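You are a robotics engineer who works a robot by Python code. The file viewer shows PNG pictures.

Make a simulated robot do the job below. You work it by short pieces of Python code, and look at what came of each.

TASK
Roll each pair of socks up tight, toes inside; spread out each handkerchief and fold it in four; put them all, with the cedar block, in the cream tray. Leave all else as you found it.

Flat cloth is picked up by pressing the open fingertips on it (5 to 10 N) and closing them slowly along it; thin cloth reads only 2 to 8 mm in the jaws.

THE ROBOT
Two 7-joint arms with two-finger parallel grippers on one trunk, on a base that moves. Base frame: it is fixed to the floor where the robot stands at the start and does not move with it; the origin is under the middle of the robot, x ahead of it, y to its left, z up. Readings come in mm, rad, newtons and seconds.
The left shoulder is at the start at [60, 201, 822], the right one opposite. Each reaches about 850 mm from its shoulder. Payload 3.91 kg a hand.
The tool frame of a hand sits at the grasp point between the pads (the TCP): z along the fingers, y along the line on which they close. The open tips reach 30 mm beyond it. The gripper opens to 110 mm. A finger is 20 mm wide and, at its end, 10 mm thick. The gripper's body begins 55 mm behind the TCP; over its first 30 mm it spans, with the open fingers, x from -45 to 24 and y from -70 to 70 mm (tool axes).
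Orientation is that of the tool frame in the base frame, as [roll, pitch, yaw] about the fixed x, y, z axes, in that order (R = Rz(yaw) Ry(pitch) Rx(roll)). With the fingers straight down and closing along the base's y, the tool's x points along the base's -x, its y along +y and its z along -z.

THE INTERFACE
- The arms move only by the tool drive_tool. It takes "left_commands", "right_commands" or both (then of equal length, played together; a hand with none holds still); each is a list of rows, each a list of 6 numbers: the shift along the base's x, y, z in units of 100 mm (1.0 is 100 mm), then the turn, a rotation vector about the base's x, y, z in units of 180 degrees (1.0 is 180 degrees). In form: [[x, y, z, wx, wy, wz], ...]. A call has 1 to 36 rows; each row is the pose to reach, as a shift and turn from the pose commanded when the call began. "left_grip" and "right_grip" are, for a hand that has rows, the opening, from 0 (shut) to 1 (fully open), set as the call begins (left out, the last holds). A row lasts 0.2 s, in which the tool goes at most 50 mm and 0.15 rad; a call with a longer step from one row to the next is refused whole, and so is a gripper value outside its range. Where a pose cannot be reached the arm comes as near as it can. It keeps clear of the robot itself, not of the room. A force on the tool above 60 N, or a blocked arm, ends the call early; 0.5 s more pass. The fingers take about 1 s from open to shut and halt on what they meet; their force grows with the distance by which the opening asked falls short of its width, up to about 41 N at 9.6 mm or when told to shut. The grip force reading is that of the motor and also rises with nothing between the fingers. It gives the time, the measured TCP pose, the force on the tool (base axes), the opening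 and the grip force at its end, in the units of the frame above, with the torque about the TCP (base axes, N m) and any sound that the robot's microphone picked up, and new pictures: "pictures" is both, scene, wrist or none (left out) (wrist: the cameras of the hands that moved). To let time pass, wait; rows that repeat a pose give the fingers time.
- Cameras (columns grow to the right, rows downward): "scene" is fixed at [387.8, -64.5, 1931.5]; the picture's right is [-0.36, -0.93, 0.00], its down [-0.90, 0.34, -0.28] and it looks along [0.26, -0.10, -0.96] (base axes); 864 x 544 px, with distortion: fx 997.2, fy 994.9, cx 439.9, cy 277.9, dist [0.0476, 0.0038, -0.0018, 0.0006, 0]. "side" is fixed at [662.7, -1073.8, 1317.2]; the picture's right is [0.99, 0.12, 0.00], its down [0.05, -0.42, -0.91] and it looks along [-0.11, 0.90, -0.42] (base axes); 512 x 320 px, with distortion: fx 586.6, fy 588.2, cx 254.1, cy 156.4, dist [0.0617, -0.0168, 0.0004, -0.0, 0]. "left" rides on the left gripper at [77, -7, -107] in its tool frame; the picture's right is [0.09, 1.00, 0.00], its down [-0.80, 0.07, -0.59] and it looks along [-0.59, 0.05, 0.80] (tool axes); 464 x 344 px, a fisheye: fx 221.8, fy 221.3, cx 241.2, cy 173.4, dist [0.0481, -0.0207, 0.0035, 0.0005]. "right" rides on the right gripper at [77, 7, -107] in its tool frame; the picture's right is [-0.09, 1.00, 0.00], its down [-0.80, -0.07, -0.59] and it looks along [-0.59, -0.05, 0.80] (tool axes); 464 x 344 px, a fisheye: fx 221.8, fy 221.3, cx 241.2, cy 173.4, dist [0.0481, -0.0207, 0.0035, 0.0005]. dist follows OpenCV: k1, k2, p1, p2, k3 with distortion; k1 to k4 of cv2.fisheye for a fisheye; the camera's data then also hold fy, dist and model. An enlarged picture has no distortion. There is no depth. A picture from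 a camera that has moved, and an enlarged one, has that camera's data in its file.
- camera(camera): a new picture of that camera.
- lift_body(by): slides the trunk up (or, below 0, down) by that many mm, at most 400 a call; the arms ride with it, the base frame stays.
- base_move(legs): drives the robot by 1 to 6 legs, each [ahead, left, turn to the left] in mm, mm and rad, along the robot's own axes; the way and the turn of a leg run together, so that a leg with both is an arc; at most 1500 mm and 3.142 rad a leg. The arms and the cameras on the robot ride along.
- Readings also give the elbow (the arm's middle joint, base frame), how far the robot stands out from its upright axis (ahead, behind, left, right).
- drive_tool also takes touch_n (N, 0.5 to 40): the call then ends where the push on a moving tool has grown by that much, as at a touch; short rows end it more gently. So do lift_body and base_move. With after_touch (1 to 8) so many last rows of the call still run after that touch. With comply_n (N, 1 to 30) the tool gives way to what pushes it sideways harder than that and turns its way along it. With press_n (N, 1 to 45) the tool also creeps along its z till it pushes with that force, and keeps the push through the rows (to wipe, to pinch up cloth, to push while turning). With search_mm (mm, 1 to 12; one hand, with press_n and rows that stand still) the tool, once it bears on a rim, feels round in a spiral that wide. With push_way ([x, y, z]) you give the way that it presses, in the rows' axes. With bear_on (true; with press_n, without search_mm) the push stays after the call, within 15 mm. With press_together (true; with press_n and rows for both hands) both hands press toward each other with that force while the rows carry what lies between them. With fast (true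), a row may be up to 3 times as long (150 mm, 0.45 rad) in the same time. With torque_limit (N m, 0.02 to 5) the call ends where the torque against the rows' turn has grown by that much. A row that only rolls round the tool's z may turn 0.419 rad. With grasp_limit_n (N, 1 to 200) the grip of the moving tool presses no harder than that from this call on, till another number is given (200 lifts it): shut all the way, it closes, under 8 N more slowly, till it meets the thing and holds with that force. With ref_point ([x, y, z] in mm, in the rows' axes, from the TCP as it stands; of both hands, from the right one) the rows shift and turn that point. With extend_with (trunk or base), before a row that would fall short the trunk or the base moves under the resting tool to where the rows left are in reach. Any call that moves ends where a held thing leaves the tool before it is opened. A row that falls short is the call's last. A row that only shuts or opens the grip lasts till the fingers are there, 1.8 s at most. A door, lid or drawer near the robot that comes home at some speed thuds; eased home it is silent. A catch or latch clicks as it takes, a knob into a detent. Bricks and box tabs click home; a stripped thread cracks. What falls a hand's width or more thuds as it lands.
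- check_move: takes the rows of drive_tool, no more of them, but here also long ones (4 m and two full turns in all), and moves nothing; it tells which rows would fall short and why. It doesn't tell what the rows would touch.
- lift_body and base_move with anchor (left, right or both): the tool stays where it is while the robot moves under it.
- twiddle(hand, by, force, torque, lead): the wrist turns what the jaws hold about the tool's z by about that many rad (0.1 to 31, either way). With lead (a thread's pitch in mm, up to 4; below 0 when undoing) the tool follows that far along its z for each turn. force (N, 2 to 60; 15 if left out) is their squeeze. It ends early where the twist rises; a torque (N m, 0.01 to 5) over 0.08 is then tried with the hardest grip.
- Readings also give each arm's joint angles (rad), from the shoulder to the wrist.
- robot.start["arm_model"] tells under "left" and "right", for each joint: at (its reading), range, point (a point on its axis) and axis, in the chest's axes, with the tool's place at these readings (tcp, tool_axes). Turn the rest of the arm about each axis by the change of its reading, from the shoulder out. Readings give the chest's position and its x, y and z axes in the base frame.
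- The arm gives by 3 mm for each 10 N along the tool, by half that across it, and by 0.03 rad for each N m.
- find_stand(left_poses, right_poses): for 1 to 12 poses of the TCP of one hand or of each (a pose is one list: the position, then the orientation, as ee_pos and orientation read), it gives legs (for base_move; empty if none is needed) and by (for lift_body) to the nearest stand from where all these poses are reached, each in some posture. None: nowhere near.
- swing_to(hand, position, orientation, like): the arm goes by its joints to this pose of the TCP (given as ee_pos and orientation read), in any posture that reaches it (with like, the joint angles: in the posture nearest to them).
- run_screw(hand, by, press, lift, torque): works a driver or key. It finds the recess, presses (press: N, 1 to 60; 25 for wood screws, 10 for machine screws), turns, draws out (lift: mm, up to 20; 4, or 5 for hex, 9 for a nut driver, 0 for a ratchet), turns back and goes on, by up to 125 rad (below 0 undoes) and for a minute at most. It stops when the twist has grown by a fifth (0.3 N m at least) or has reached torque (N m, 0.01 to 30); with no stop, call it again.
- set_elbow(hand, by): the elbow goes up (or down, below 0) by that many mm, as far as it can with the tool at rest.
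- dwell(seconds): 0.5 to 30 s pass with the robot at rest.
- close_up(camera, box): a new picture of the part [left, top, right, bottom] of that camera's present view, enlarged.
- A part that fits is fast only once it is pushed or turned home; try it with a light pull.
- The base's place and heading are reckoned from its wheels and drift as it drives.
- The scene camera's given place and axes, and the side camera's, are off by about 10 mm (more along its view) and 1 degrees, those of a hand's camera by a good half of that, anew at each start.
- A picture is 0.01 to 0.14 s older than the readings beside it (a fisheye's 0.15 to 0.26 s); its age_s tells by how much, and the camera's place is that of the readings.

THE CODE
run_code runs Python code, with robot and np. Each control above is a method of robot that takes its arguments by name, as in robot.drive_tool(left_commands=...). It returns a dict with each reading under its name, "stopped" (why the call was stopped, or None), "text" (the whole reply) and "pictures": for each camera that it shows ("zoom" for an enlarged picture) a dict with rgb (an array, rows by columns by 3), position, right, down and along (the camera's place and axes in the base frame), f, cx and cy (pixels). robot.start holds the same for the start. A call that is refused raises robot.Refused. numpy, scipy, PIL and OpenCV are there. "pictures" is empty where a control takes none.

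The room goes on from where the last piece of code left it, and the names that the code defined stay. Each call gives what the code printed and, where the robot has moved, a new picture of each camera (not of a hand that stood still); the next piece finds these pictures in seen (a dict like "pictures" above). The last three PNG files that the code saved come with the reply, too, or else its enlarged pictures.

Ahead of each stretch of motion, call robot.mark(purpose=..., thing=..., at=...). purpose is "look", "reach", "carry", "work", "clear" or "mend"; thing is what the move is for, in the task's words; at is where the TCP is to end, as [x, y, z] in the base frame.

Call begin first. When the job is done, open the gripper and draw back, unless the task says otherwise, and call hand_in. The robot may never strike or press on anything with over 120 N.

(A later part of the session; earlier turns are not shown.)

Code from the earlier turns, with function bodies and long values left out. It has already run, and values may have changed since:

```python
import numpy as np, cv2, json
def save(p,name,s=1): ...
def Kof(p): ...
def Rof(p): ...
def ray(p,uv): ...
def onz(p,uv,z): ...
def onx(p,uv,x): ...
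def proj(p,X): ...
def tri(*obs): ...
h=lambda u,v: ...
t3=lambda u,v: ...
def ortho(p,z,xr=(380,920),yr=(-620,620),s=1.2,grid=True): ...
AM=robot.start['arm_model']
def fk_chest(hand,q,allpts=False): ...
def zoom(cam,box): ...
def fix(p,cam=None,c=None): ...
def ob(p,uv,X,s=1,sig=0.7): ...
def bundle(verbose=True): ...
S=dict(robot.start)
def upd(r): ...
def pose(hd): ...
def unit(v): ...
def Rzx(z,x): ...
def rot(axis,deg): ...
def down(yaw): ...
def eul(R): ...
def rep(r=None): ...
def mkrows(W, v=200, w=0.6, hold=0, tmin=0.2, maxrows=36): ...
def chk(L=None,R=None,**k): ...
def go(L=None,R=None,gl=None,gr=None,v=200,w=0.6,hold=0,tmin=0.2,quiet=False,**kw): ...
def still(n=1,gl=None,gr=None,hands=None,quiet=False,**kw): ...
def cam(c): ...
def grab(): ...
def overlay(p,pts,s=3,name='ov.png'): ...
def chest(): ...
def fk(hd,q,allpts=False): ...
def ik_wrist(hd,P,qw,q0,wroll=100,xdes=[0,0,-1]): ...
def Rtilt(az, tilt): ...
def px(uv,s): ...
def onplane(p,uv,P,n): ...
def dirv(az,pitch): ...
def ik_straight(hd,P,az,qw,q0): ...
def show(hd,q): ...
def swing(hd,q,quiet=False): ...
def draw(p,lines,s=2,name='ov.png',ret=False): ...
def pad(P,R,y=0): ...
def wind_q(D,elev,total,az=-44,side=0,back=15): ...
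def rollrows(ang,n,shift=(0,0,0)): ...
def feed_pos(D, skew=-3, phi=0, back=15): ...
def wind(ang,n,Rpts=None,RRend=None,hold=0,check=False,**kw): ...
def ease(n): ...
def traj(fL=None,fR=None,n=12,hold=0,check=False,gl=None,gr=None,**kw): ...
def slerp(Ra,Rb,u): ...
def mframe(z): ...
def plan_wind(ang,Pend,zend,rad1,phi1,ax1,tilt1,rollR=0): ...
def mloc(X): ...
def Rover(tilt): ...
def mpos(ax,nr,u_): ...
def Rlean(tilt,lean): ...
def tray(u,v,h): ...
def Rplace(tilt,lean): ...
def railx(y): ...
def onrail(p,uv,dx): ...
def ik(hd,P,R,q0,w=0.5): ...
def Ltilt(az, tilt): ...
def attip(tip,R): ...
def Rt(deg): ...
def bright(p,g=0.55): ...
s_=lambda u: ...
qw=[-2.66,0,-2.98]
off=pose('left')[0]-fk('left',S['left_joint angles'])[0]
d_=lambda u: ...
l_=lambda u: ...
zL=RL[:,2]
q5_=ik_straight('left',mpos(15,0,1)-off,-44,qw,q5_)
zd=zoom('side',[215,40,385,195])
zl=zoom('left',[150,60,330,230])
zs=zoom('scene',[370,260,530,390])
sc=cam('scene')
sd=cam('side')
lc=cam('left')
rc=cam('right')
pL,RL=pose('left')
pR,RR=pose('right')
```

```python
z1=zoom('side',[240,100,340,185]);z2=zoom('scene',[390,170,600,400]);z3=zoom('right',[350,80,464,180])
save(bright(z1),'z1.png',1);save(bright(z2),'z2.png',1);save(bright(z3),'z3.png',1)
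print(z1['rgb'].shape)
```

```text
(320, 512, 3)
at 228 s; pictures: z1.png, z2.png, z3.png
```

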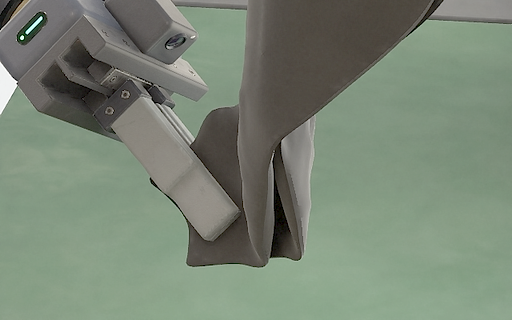

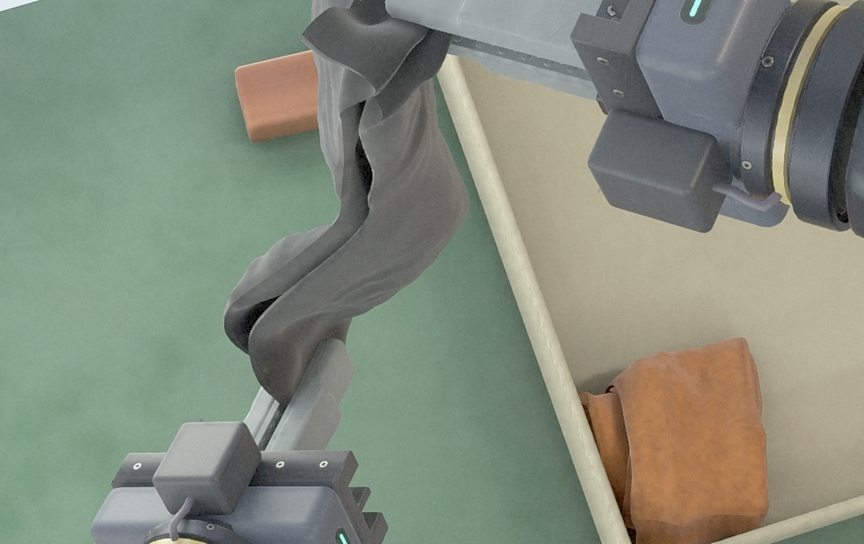

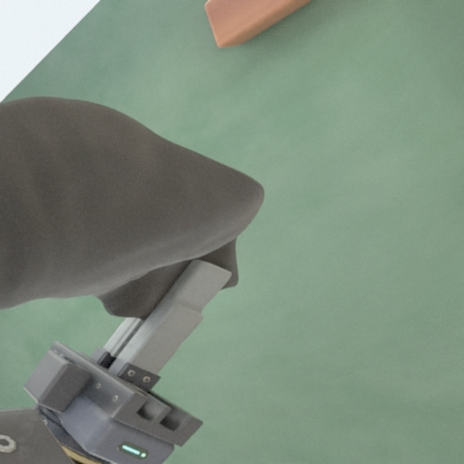

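```python
pL,RL=pose('left');pR,RR=pose('right');zL=RL[:,2];up,near=mframe(zL)
print(mloc(pR+30*RR[:,2]))
T=feed_pos(322,skew=2);print(T,mloc(T))
r=chk(R=[attip(T,RR)])
```

```text
[-67.   1. 294.]
[ 676.31641154 -228.58390605 1191.51198943] [-26.  -0. 322.]
3 rows: every row is in reach
at 228 s; pictures: scene, side
```

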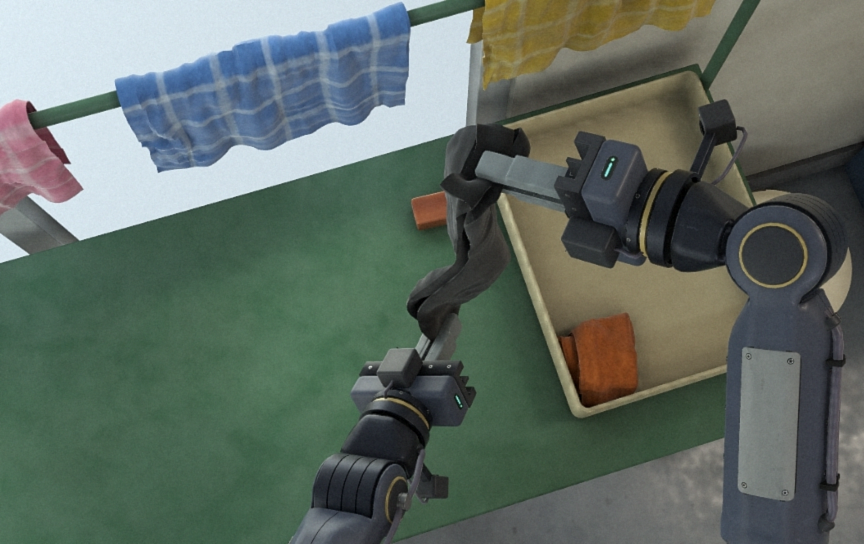

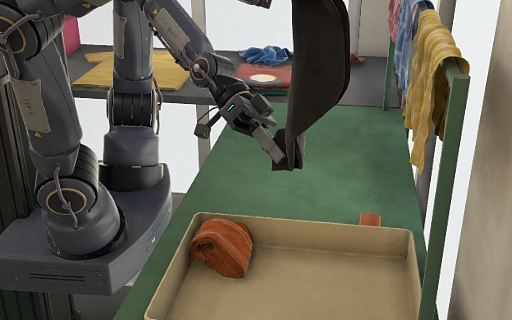

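```python
robot.mark(purpose='work',thing='black socks (draw taut to roll)',at=[float(x) for x in attip(T,RR)[0]])
r=go(R=[attip(T,RR)],v=80,touch_n=2.5)
pR,RR=pose('right');print(mloc(pR+30*RR[:,2]))
z1=zoom('side',[230,20,400,185]);z2=zoom('scene',[390,120,630,400]);z3=cam('right')
save(bright(z1),'z1.png',1.5);save(bright(z2),'z2.png',1);save(bright(z3),'z3.png',2)
```

```text
t=231.1 stop=None
 L p=[581.1, -136.7, 897.1] z=[0.63, -0.61, -0.48] x=[-0.68, -0.13, -0.72] F=[1.1, 0.1, 0.9] open=3.3 gf=41.1 q=[-1.26, 0.61, -0.51, 1.78, -2.64, -0.01, -3.0]
 R p=[656.8, -247.6, 1203.2] z=[0.66, 0.65, -0.38] x=[0.71, -0.71, 0.0] F=[-0.5, -0.5, -1.8] open=6.9 gf=20.5 q=[-0.11, 0.26, -0.5, 0.7, 0.86, 1.52, -2.57]
[-27.  -1. 322.]
at 231 s; pictures: scene, right, side, z1.png, z2.png, z3.png
```

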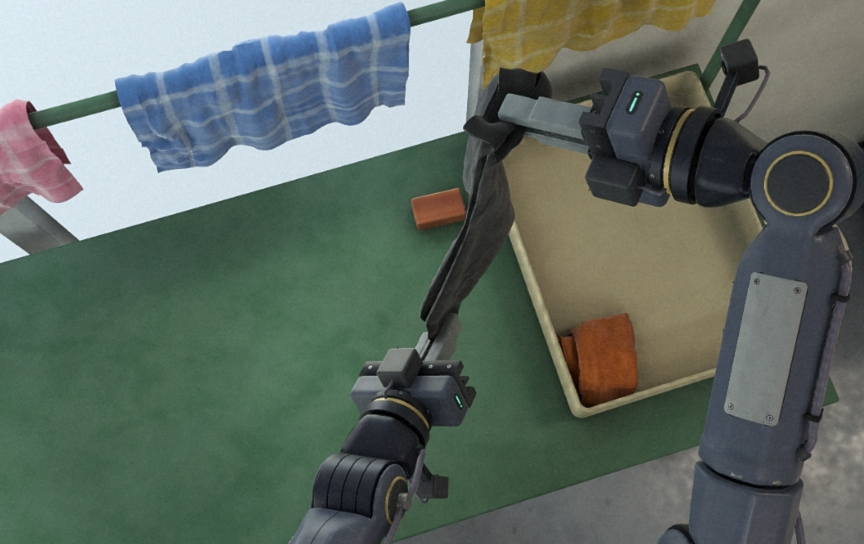

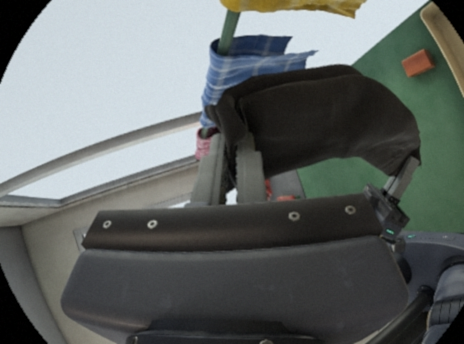

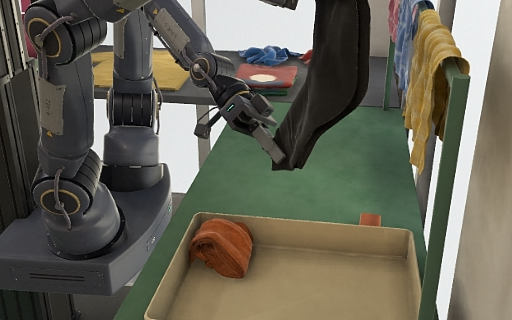

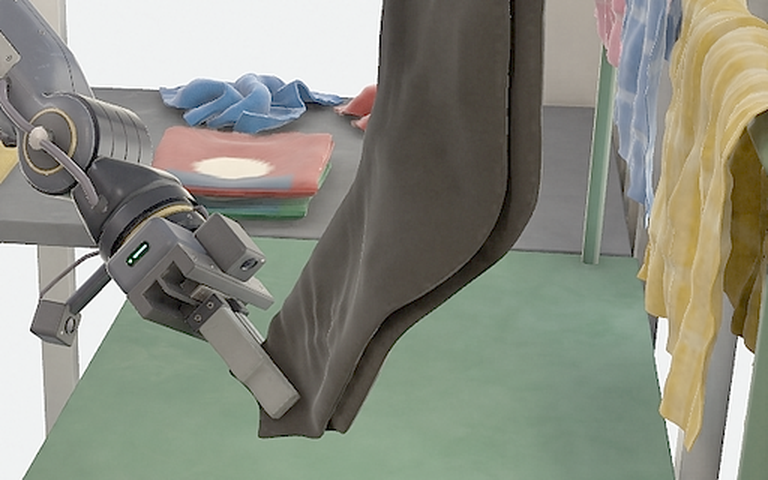

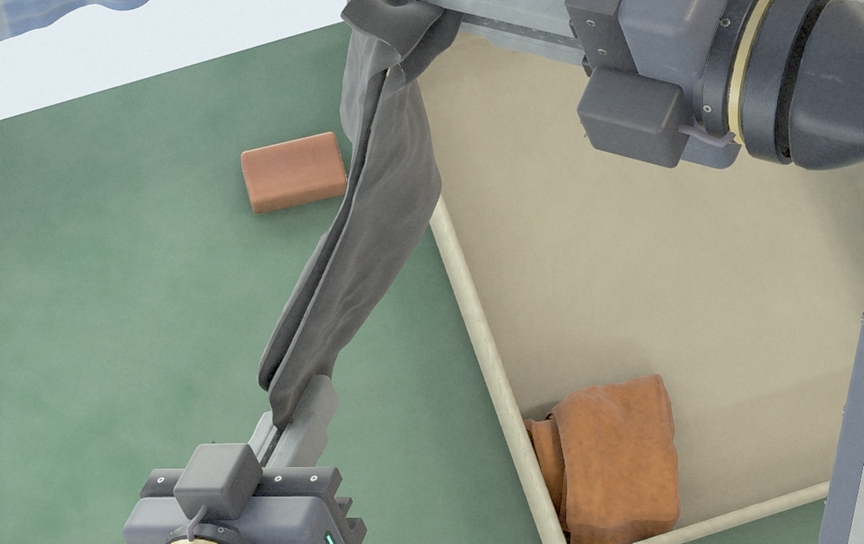

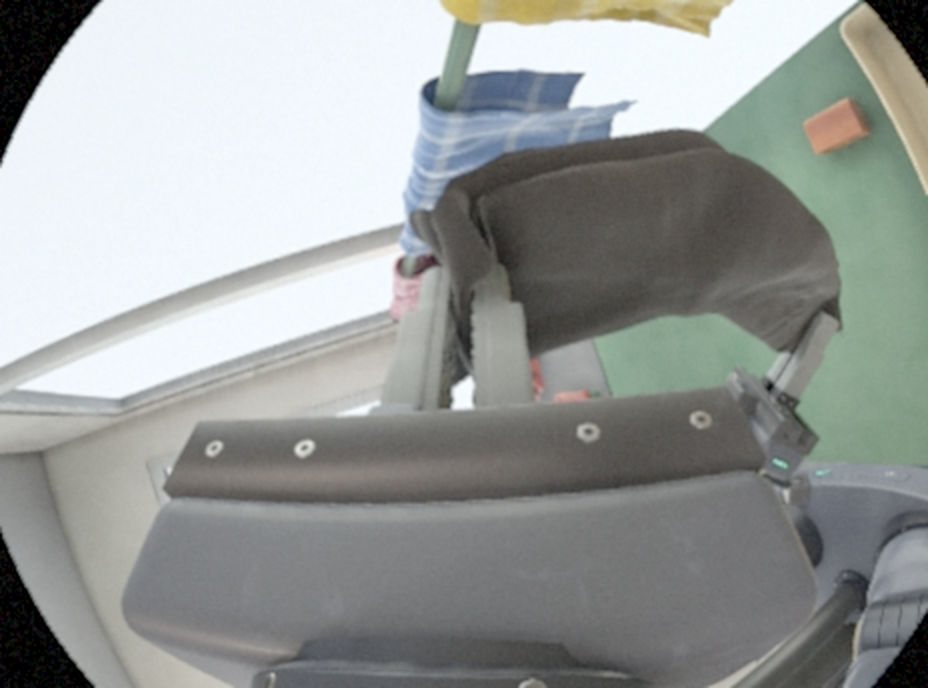

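```python
print(AM['left']['range'])
wind(2.9,10,[feed_pos(274,skew=1)],check=True)
robot.mark(purpose='work',thing='black socks (roll up from the toes)',at=[float(x) for x in pose('left')[0]])
wind(2.9,10,[feed_pos(274,skew=1)])
z1=zoom('side',[230,20,400,185]);z2=zoom('scene',[390,140,630,400]);z3=cam('left')
save(bright(z1),'z1.png',1.5);save(bright(z2),'z2.png',1);save(bright(z3),'z3.png',2)
```

```text
[[-2.25147, 2.25147], [-1.46608, 2.05949], [-2.56563, 2.56563], [0.03491, 2.6529], [-2.86234, 2.86234], [-2.00713, 2.00713], [-3.00197, 3.00197]]
every row is in reach
t=233.7 stop=None
 L p=[581.3, -135.9, 897.1] z=[0.63, -0.6, -0.49] x=[0.57, -0.07, 0.82] F=[0.8, 0.2, 0.8] open=3.3 gf=41.2 q=[-1.44, 0.68, -0.77, 1.78, -1.6, -0.14, -1.04]
 R p=[643.5, -235.6, 1157.7] z=[0.66, 0.65, -0.37] x=[0.71, -0.71, 0.0] F=[-0.3, -0.4, -1.8] open=6.9 gf=19.8 q=[-0.19, 0.12, -0.48, 1.04, 0.78, 1.35, -2.69]
!! left joints allow a turn about the tool's z of: [3.142, -4.014]
!! right joints allow a turn about the tool's z of: [5.76, -0.175]
at 235 s; pictures: scene, right, left, side, z1.png, z2.png, z3.png
```

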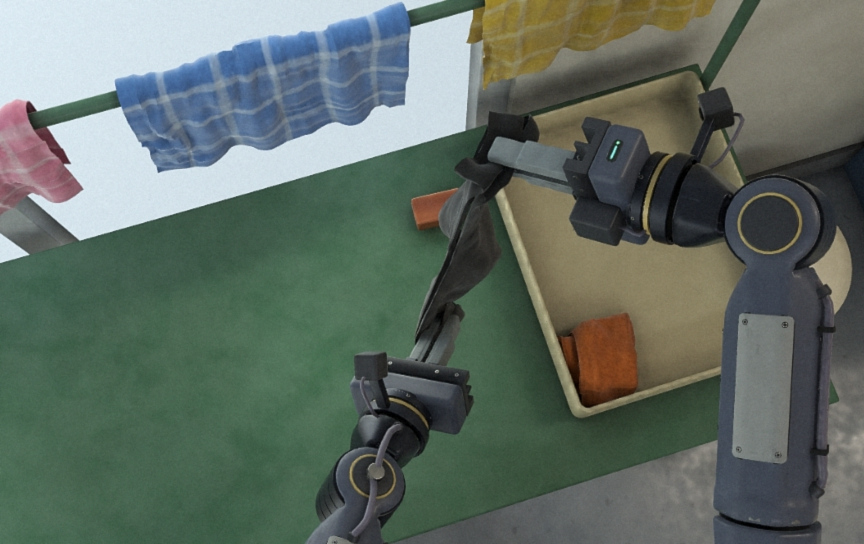

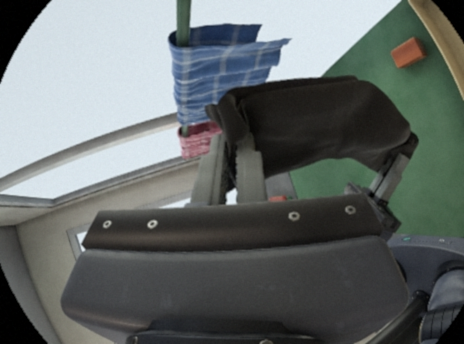

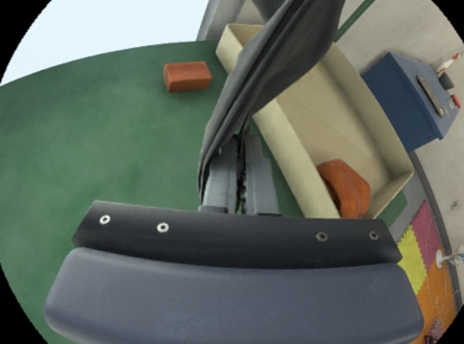

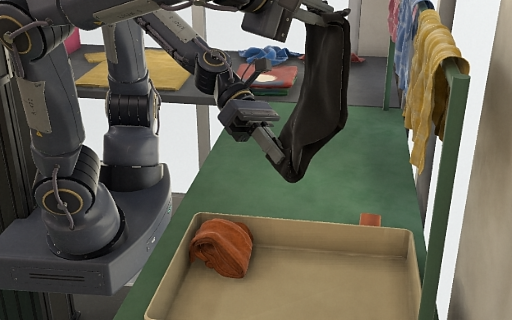

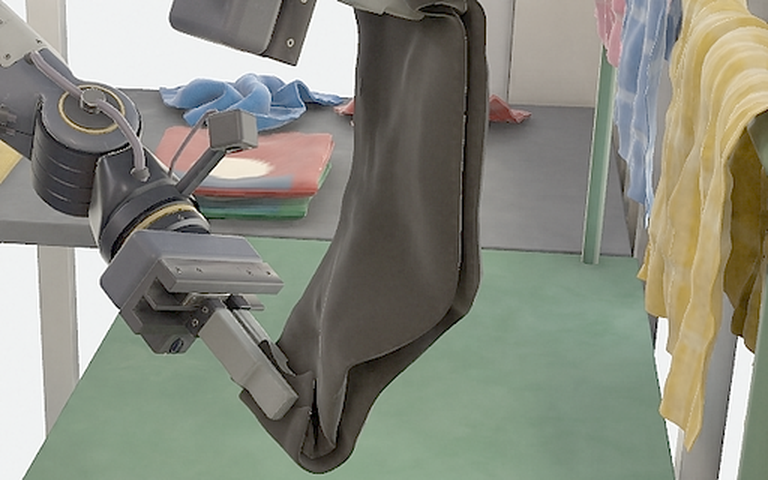

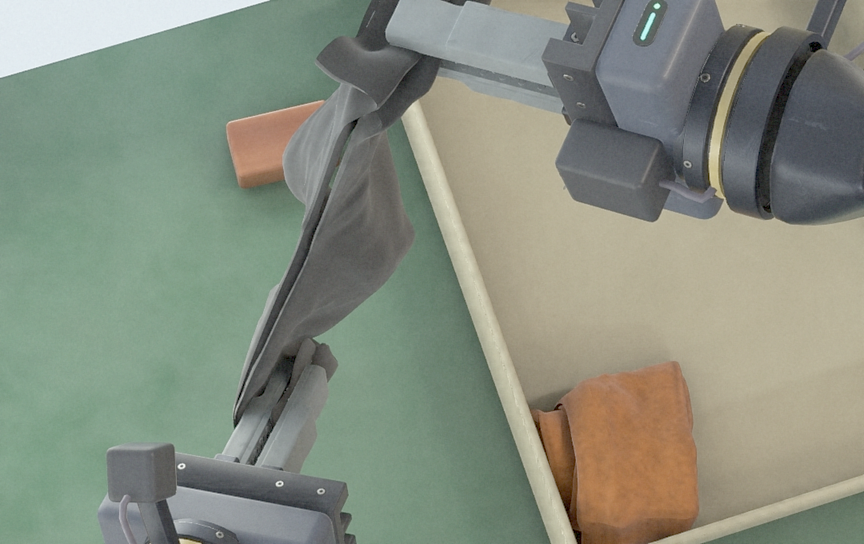

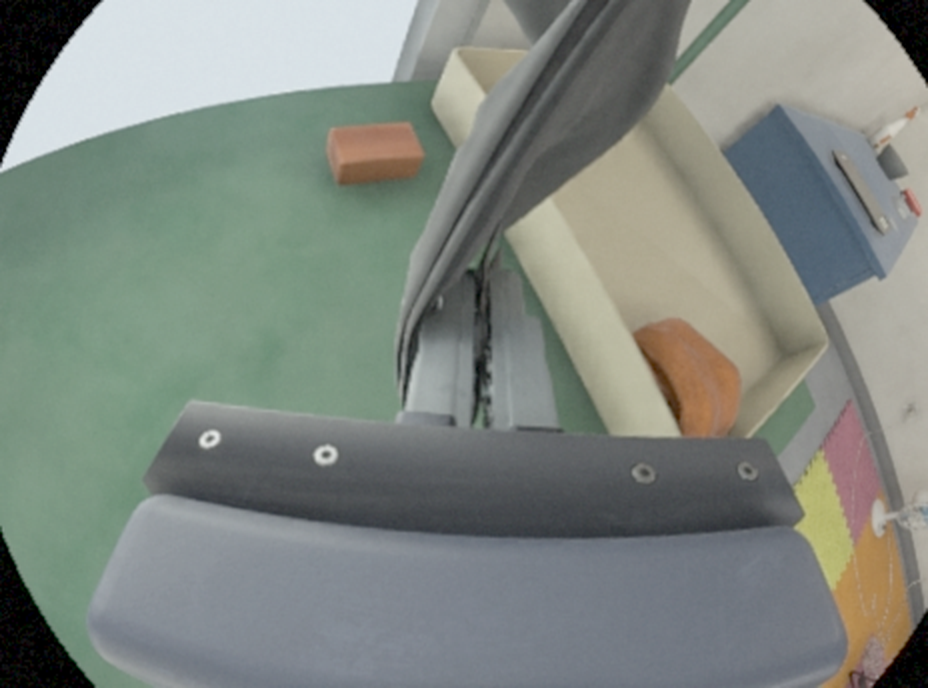

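```python
t=robot.check_move(left_commands=rollrows(2.9,10))['text'];print(t)
wind(2.9,10,[feed_pos(216,skew=-2)],check=True)
wind(2.9,10,[feed_pos(216,skew=-2)])
z1=zoom('side',[230,30,400,195]);z2=zoom('scene',[390,160,630,420]);z3=cam('left')
save(bright(z1),'z1.png',1.5);save(bright(z2),'z2.png',1);save(bright(z3),'z3.png',2)
```

```text
every row is in reach
every row is in reach
t=240.0 stop=None
 L p=[581.2, -135.9, 896.9] z=[0.63, -0.61, -0.48] x=[-0.42, 0.25, -0.87] F=[1.0, 0.6, 0.6] open=3.3 gf=41.3 q=[-1.44, 0.68, -0.77, 1.78, -1.58, -0.14, 1.84]
 R p=[632.8, -224.0, 1100.2] z=[0.66, 0.65, -0.37] x=[0.7, -0.71, -0.0] F=[-0.5, -0.3, -1.8] open=6.9 gf=20.4 q=[-0.2, 0.02, -0.46, 1.32, 0.76, 1.19, -2.83]
!! left joints allow a turn about the tool's z of: [5.934, -5.585]
!! right joints allow a turn about the tool's z of: [5.76, -0.175]
at 240 s; pictures: scene, right, left, side, z1.png, z2.png, z3.png
```

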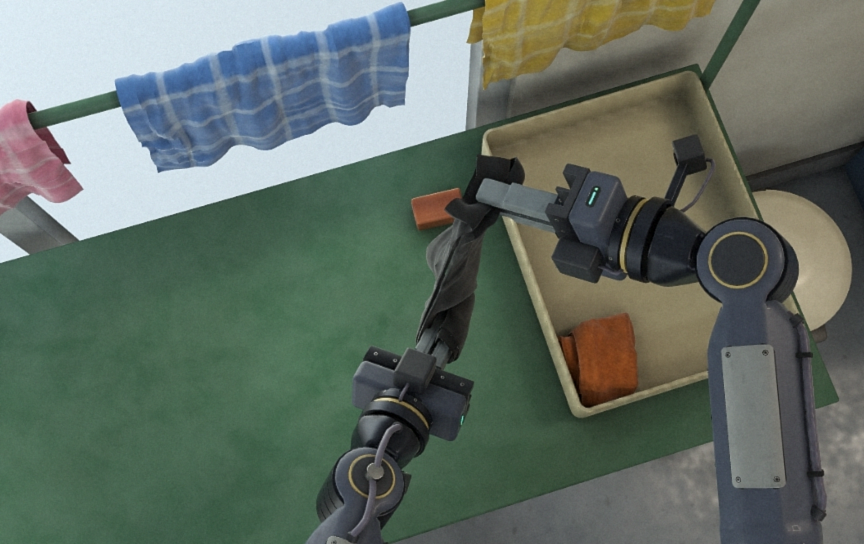

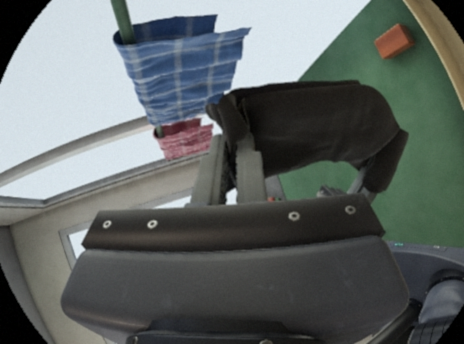

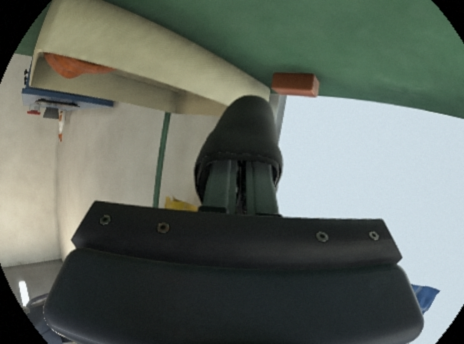

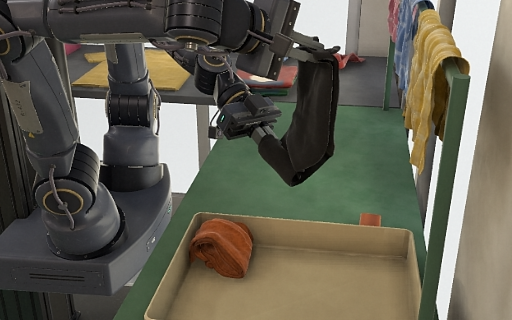

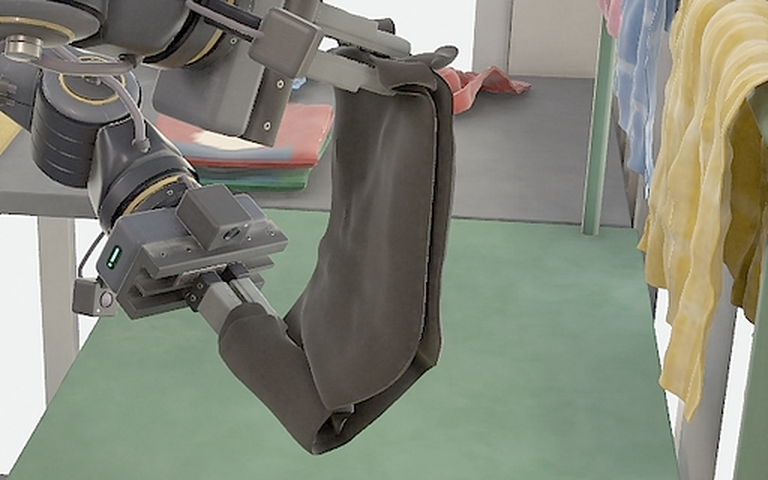

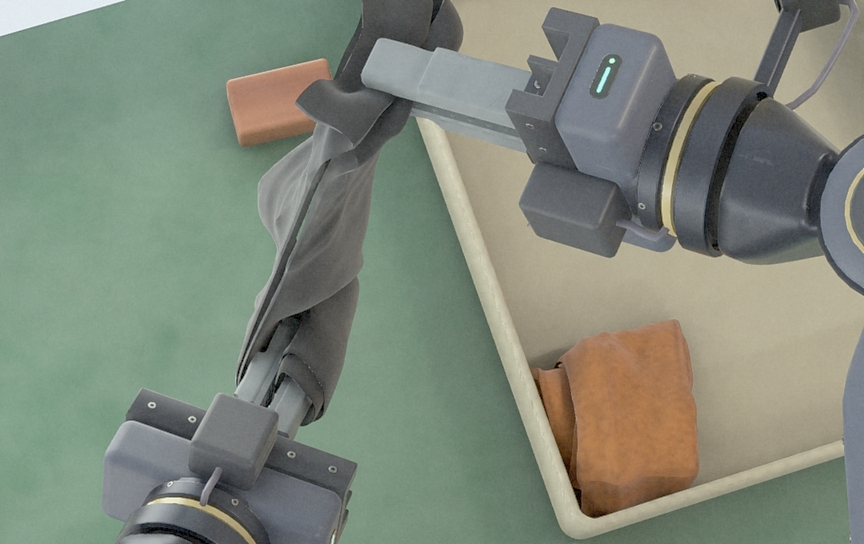

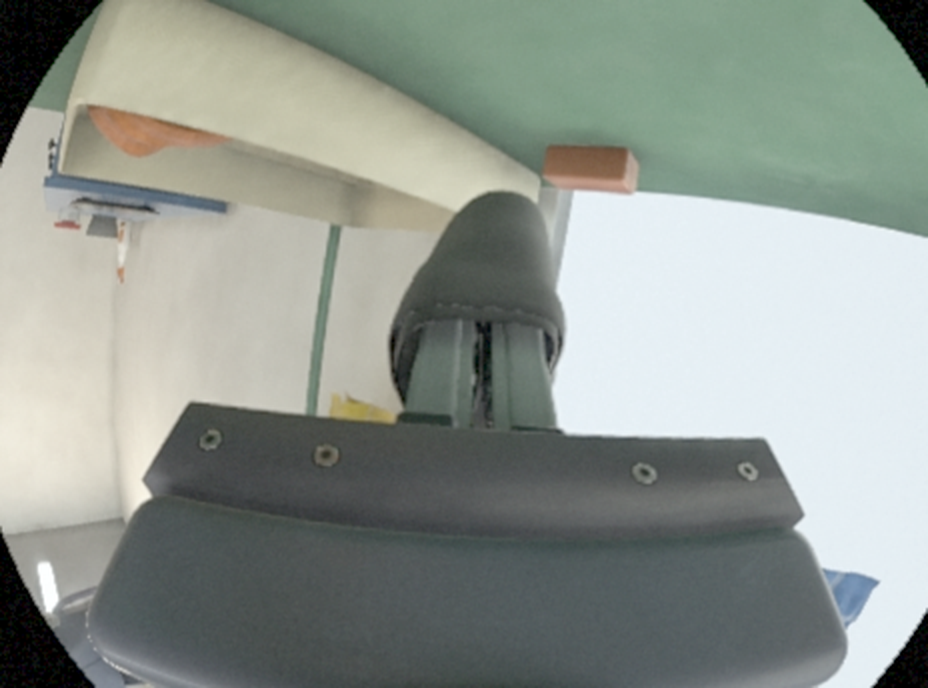

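```python
q0=S['left_joint angles']
for P in([581,-136,897],[581,-136,950],[590,-146,985],[620,-150,900],[650,-170,900]):
    for az in(-44,-35,-25):
        q=ik_straight('left',np.array(P,float),az,[0,0,0],q0);show('left',q)
pL,RL=pose('left');zL=RL[:,2];up,near=mframe(zL)
qR=S['right_joint angles']
for (rad,phi,ax,tilt) in[(160,0,20,60),(160,0,20,52),(76,55,20,52),(55,75,20,52)]:
    tip=mpos(ax,rad*np.sin(np.radians(phi)),rad*np.cos(np.radians(phi)))
    for lean in(0,15,29):
        Rr=Rlean(tilt,lean);q,e=ik('right',tip-30*Rr[:,2],Rr,qR);print(rad,phi,tilt,lean,Rr[:,2].round(2),Rr[:,0].round(2),q.round(2),round(e,1))
```

```text
[-1.25, 0.61, -0.5, 1.78, 0.0, 0.0, 0.0] [ 581. -136.  897.] az -44 pitch -29 x [-0.32  0.36 -0.88] elbow [ 255.  179. 1145.]
[-1.52, 0.74, -0.81, 1.78, 0.0, 0.0, 0.0] [ 581. -136.  897.] az -35 pitch -27 x [-0.19  0.49 -0.85] elbow [ 205.  128. 1134.]
[-1.73, 0.96, -1.08, 1.78, 0.0, 0.0, 0.0] [ 581. -136.  897.] az -25 pitch -23 x [-0.04  0.66 -0.75] elbow [ 149.   65. 1097.]
[-1.31, 0.55, -0.55, 1.75, 0.0, 0.0, 0.0] [ 581. -136.  950.] az -44 pitch -23 x [-0.25  0.3  -0.92] elbow [ 238.  195. 1151.]
[-1.6, 0.7, -0.9, 1.75, 0.0, 0.0, 0.0] [ 581. -136.  950.] az -35 pitch -21 x [-0.12  0.44 -0.89] elbow [ 187.  140. 1139.]
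[-1.8, 0.94, -1.17, 1.75, 0.0, 0.0, 0.0] [ 581. -136.  950.] az -25 pitch -17 x [ 0.03  0.62 -0.78] elbow [ 132.   73. 1099.]
[-1.31, 0.55, -0.56, 1.67, 0.0, 0.0, 0.0] [ 590. -146.  985.] az -44 pitch -19 x [-0.2   0.25 -0.95] elbow [ 238.  194. 1151.]
[-1.61, 0.71, -0.93, 1.67, 0.0, 0.0, 0.0] [ 590. -146.  985.] az -35 pitch -17 x [-0.06  0.41 -0.91] elbow [ 185.  137. 1138.]
[-1.79, 0.96, -1.21, 1.67, 0.0, 0.0, 0.0] [ 590. -146.  985.] az -25 pitch -12 x [ 0.09  0.6  -0.79] elbow [ 132.   67. 1095.]
[-1.1, 0.67, -0.39, 1.65, 0.0, 0.0, 0.0] [ 620. -150.  900.] az -44 pitch -27 x [-0.34  0.3  -0.89] elbow [ 288.  170. 1134.]
[-1.38, 0.79, -0.72, 1.65, 0.0, 0.0, 0.0] [ 620. -150.  900.] az -35 pitch -26 x [-0.2   0.45 -0.87] elbow [ 239.  117. 1126.]
[-1.6, 0.99, -1.02, 1.65, 0.0, 0.0, 0.0] [ 620. -150.  900.] az -25 pitch -22 x [-0.04  0.63 -0.77] elbow [ 185.   53. 1092.]
[-1.02, 0.75, -0.33, 1.53, 0.0, 0.0, 0.0] [ 650. -170.  900.] az -44 pitch -25 x [-0.33  0.27 -0.9 ] elbow [ 314.  155. 1121.]
[-1.29, 0.86, -0.67, 1.53, 0.0, 0.0, 0.0] [ 650. -170.  900.] az -35 pitch -24 x [-0.18  0.44 -0.88] elbow [ 264.  100. 1113.]
[-1.52, 1.06, -0.99, 1.53, 0.0, 0.0, 0.0] [ 650. -170.  900.] az -25 pitch -20 x [-0.01  0.64 -0.77] elbow [ 210.   35. 1077.]
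160 0 60 0 [ 0.43  0.79 -0.44] [ 0.63 -0.61 -0.48] [-0.06  0.22 -0.5   1.24  0.9   1.52 -2.55] 0.0
160 0 60 15 [ 0.35  0.86 -0.36] [ 0.52 -0.5  -0.69] [ 0.03  0.29 -0.47  1.19  1.02  1.65 -2.37] 0.0
160 0 60 29 [ 0.29  0.92 -0.27] [ 0.38 -0.37 -0.85] [ 0.1   0.35 -0.44  1.17  1.12  1.73 -2.2 ] 0.0
160 0 52 0 [ 0.33  0.77 -0.54] [ 0.63 -0.61 -0.48] [-0.06  0.29 -0.49  1.09  0.82  1.64 -2.47] 0.0
160 0 52 15 [ 0.24  0.86 -0.44] [ 0.52 -0.5  -0.69] [ 0.05  0.37 -0.45  1.02  0.96  1.78 -2.3 ] 0.0
160 0 52 29 [ 0.17  0.93 -0.33] [ 0.38 -0.37 -0.85] [ 0.14  0.44 -0.4   0.99  1.08  1.87 -2.13] 0.0
76 55 52 0 [ 0.33  0.77 -0.54] [ 0.63 -0.61 -0.48] [-0.07  0.07 -0.57  1.63  0.73  1.45 -2.79] 0.0
76 55 52 15 [ 0.24  0.86 -0.44] [ 0.52 -0.5  -0.69] [ 0.02  0.18 -0.57  1.56  0.85  1.64 -2.67] 0.0
76 55 52 29 [ 0.17  0.93 -0.33] [ 0.38 -0.37 -0.85] [ 0.11  0.28 -0.55  1.53  0.95  1.78 -2.55] 0.0
55 75 52 0 [ 0.33  0.77 -0.54] [ 0.63 -0.61 -0.48] [-0.08  0.06 -0.57  1.73  0.74  1.37 -2.84] 0.0
55 75 52 15 [ 0.24  0.86 -0.44] [ 0.52 -0.5  -0.69] [ 0.01  0.18 -0.57  1.66  0.85  1.56 -2.73] 0.0
55 75 52 29 [ 0.17  0.93 -0.33] [ 0.38 -0.37 -0.85] [ 0.1   0.28 -0.54  1.62  0.94  1.71 -2.61] 0.0
at 240 s; pictures: none, as the robot has not moved
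```

```python
pL,RL=pose('left');zL=RL[:,2];up,near=mframe(zL)
pR,RR=pose('right');print(mloc(pR+30*RR[:,2]))
pts=[mpos(12,0,189),mpos(22,0,163)]
wind(2.4,10,pts,RRend=Rover(52),check=True)
wind(2.4,10,pts,RRend=Rover(52))
z1=zoom('side',[230,50,380,200]);z2=zoom('scene',[390,180,630,420]);z3=cam('left')
save(bright(z1),'z1.png',1.5);save(bright(z2),'z2.png',1);save(bright(z3),'z3.png',2)
```

```text
[ -7.  -0. 216.]
every row is in reach
t=243.1 stop=None
 L p=[580.8, -136.0, 897.4] z=[0.63, -0.61, -0.49] x=[-0.12, -0.7, 0.71] F=[0.9, -0.1, 1.2] open=3.3 gf=40.4 q=[-1.25, 0.6, -0.5, 1.78, -0.48, 0.02, 3.03]
 R p=[641.7, -226.7, 1045.5] z=[0.33, 0.78, -0.53] x=[0.63, -0.6, -0.49] F=[-0.3, 0.1, -1.3] open=6.9 gf=20.4 q=[-0.11, 0.3, -0.57, 1.08, 0.86, 1.66, -2.48]
!! left joints allow a turn about the tool's z of: [6.283, -1.745]
!! right joints allow a turn about the tool's z of: [5.585, -0.524]
at 244 s; pictures: scene, right, left, side, z1.png, z2.png, z3.png
```

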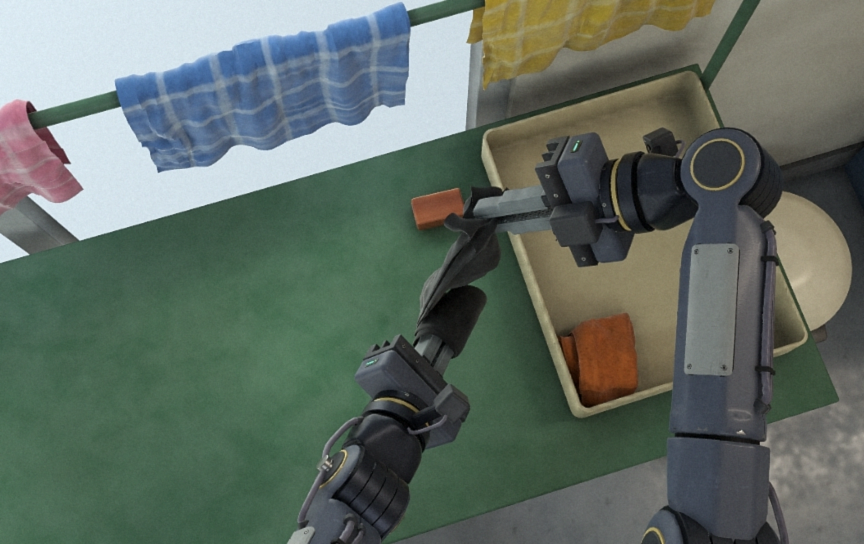

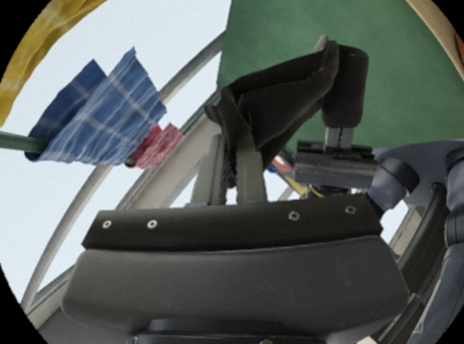

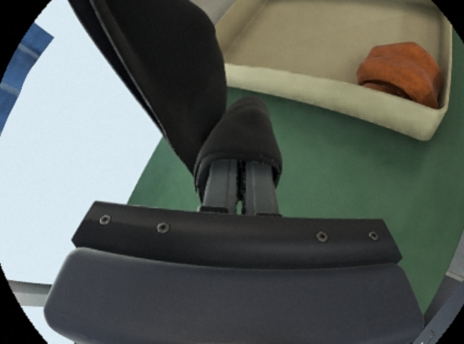

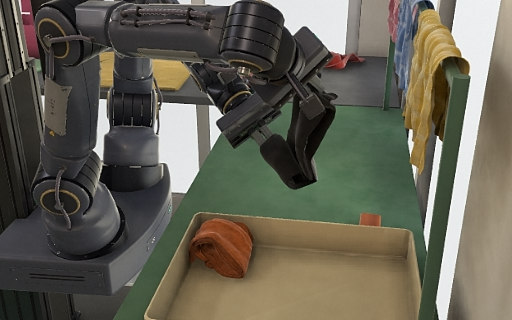

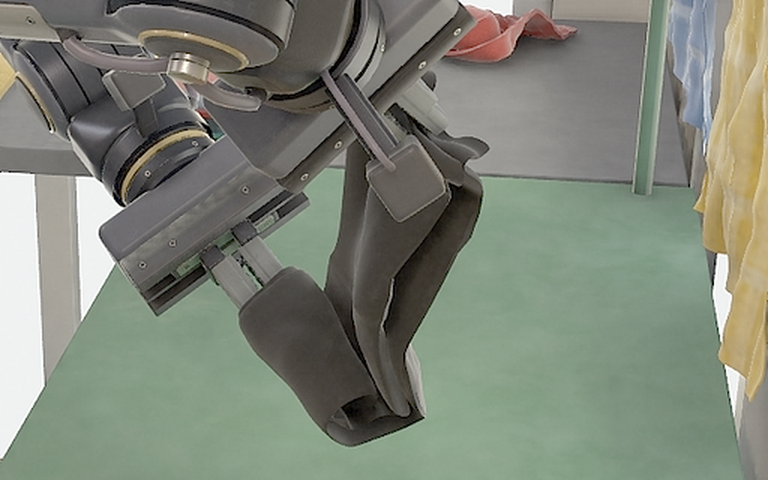

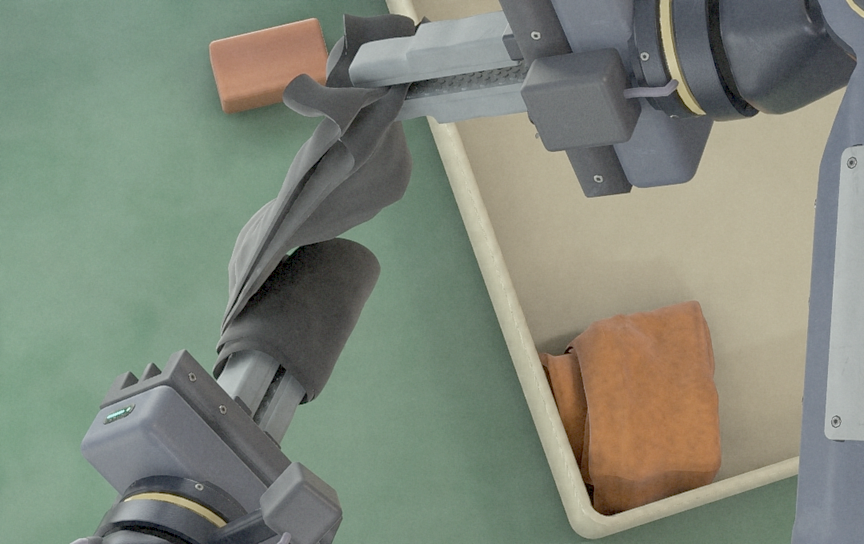

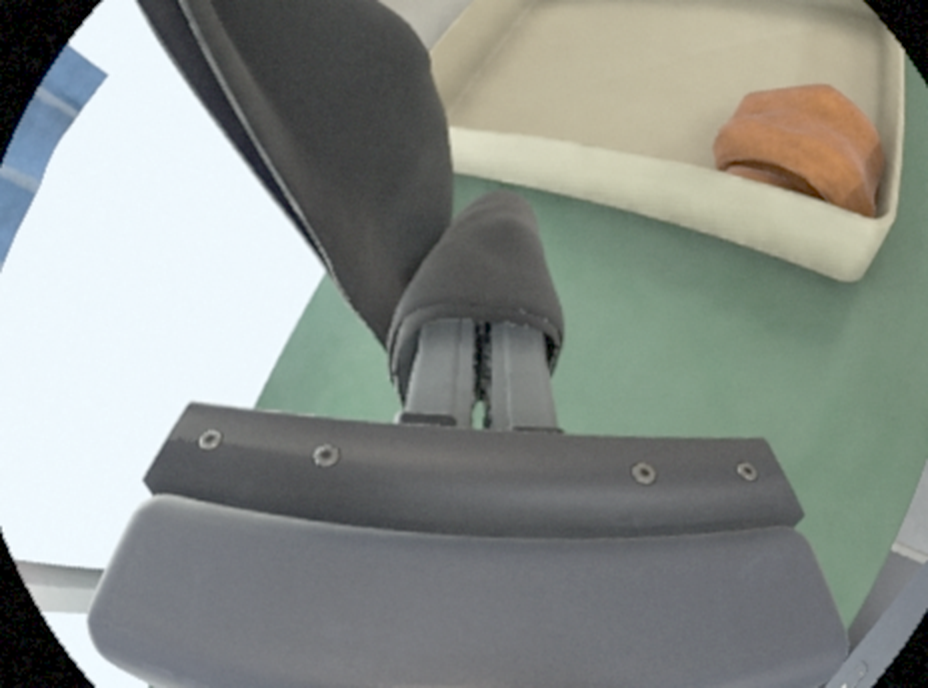

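```python
for a in(1.6,2.0,2.4,2.8,3.2):
    print(a,robot.check_move(left_commands=rollrows(a,12))['text'][:400])
z1=zoom('right',[200,20,400,170]);save(bright(z1),'z1.png',2)
```

```text
1.6 every row is in reach
2.0 every row is in reach
2.4 every row is in reach
2.8 every row is in reach
3.2 every row is in reach
at 247 s; pictures: scene, side, z1.png
```

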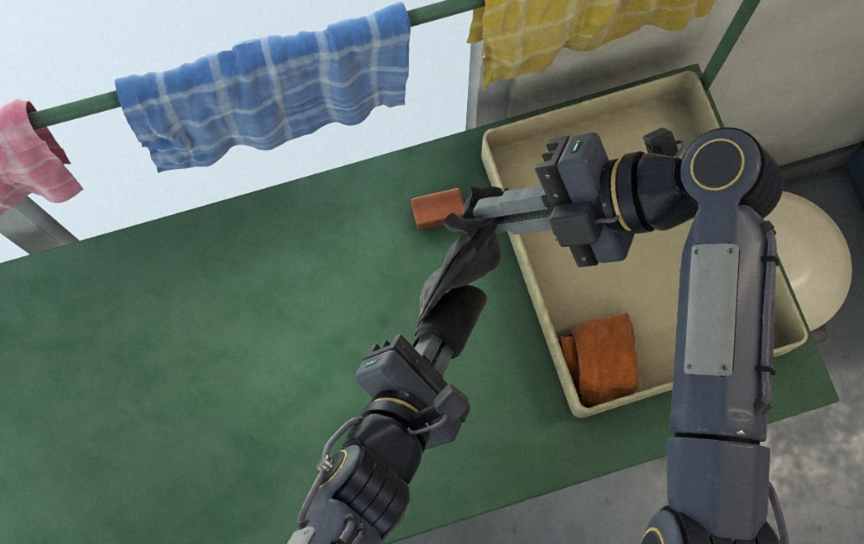

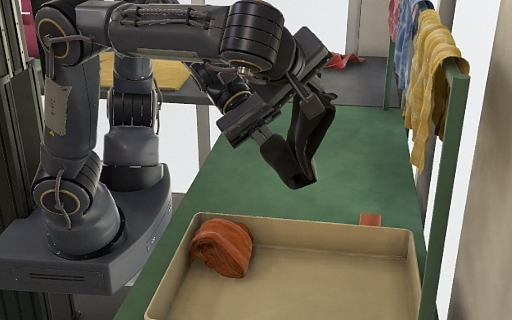

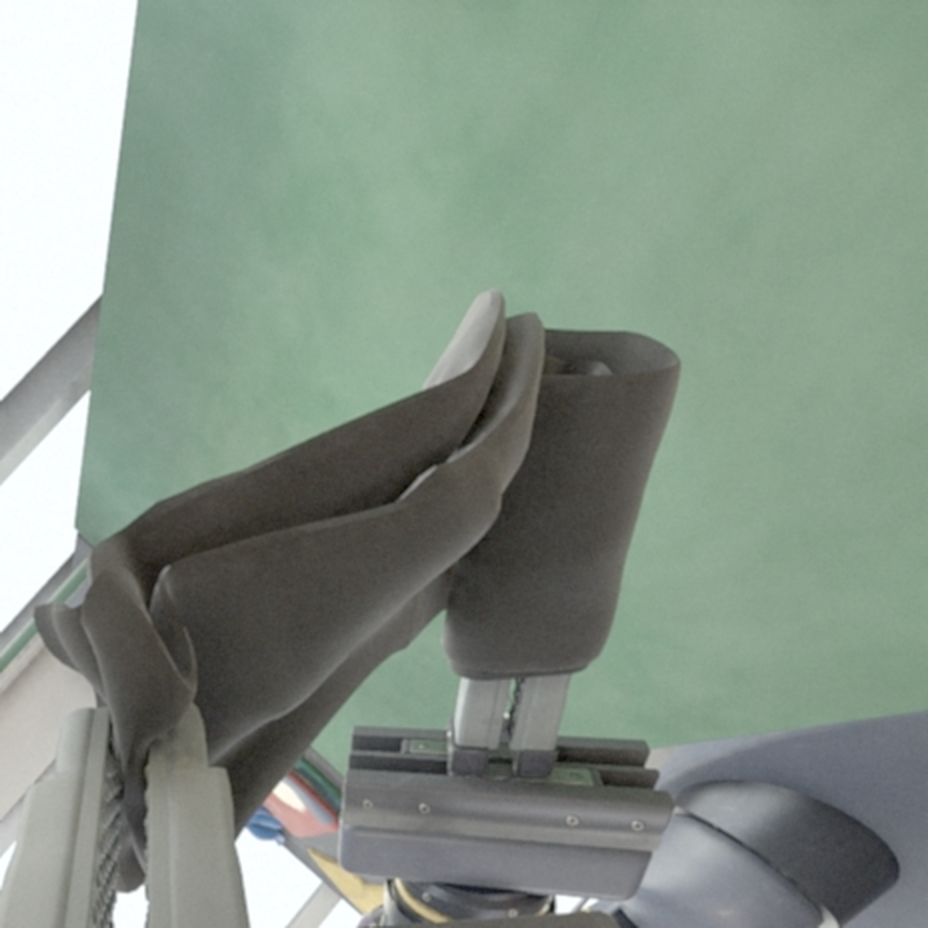

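```python
pL,RL=pose('left');zL=RL[:,2];up,near=mframe(zL)
def pp(ax,D,phi): return mpos(ax,D*np.sin(np.radians(phi)),D*np.cos(np.radians(phi)))
pts=[pp(16,135,15),pp(14,103,35)]
wind(2.0,10,pts,RRend=Rover(52),check=True)
wind(2.0,10,pts,RRend=Rover(52))
z1=zoom('side',[230,70,360,200]);z2=zoom('scene',[390,200,630,420]);z3=cam('right')
save(bright(z1),'z1.png',1.5);save(bright(z2),'z2.png',1);save(bright(z3),'z3.png',2)
```

```text
every row is in reach
t=252.7 stop=None
 L p=[580.4, -135.9, 896.8] z=[0.63, -0.61, -0.48] x=[0.75, 0.64, 0.18] F=[-0.3, -0.4, 1.1] open=3.0 gf=41.5 q=[-1.31, 0.62, -0.58, 1.78, 1.61, 0.04, 2.98]
 R p=[568.7, -238.7, 980.7] z=[0.33, 0.77, -0.54] x=[0.63, -0.61, -0.48] F=[0.5, 0.6, -1.5] open=6.9 gf=20.3 q=[-0.1, 0.08, -0.59, 1.49, 0.73, 1.53, -2.69]
!! left joints allow a turn about the tool's z of: [6.283, -1.222]
!! right joints allow a turn about the tool's z of: [5.76, -0.349]
at 253 s; pictures: scene, right, left, side, z1.png, z2.png, z3.png
```

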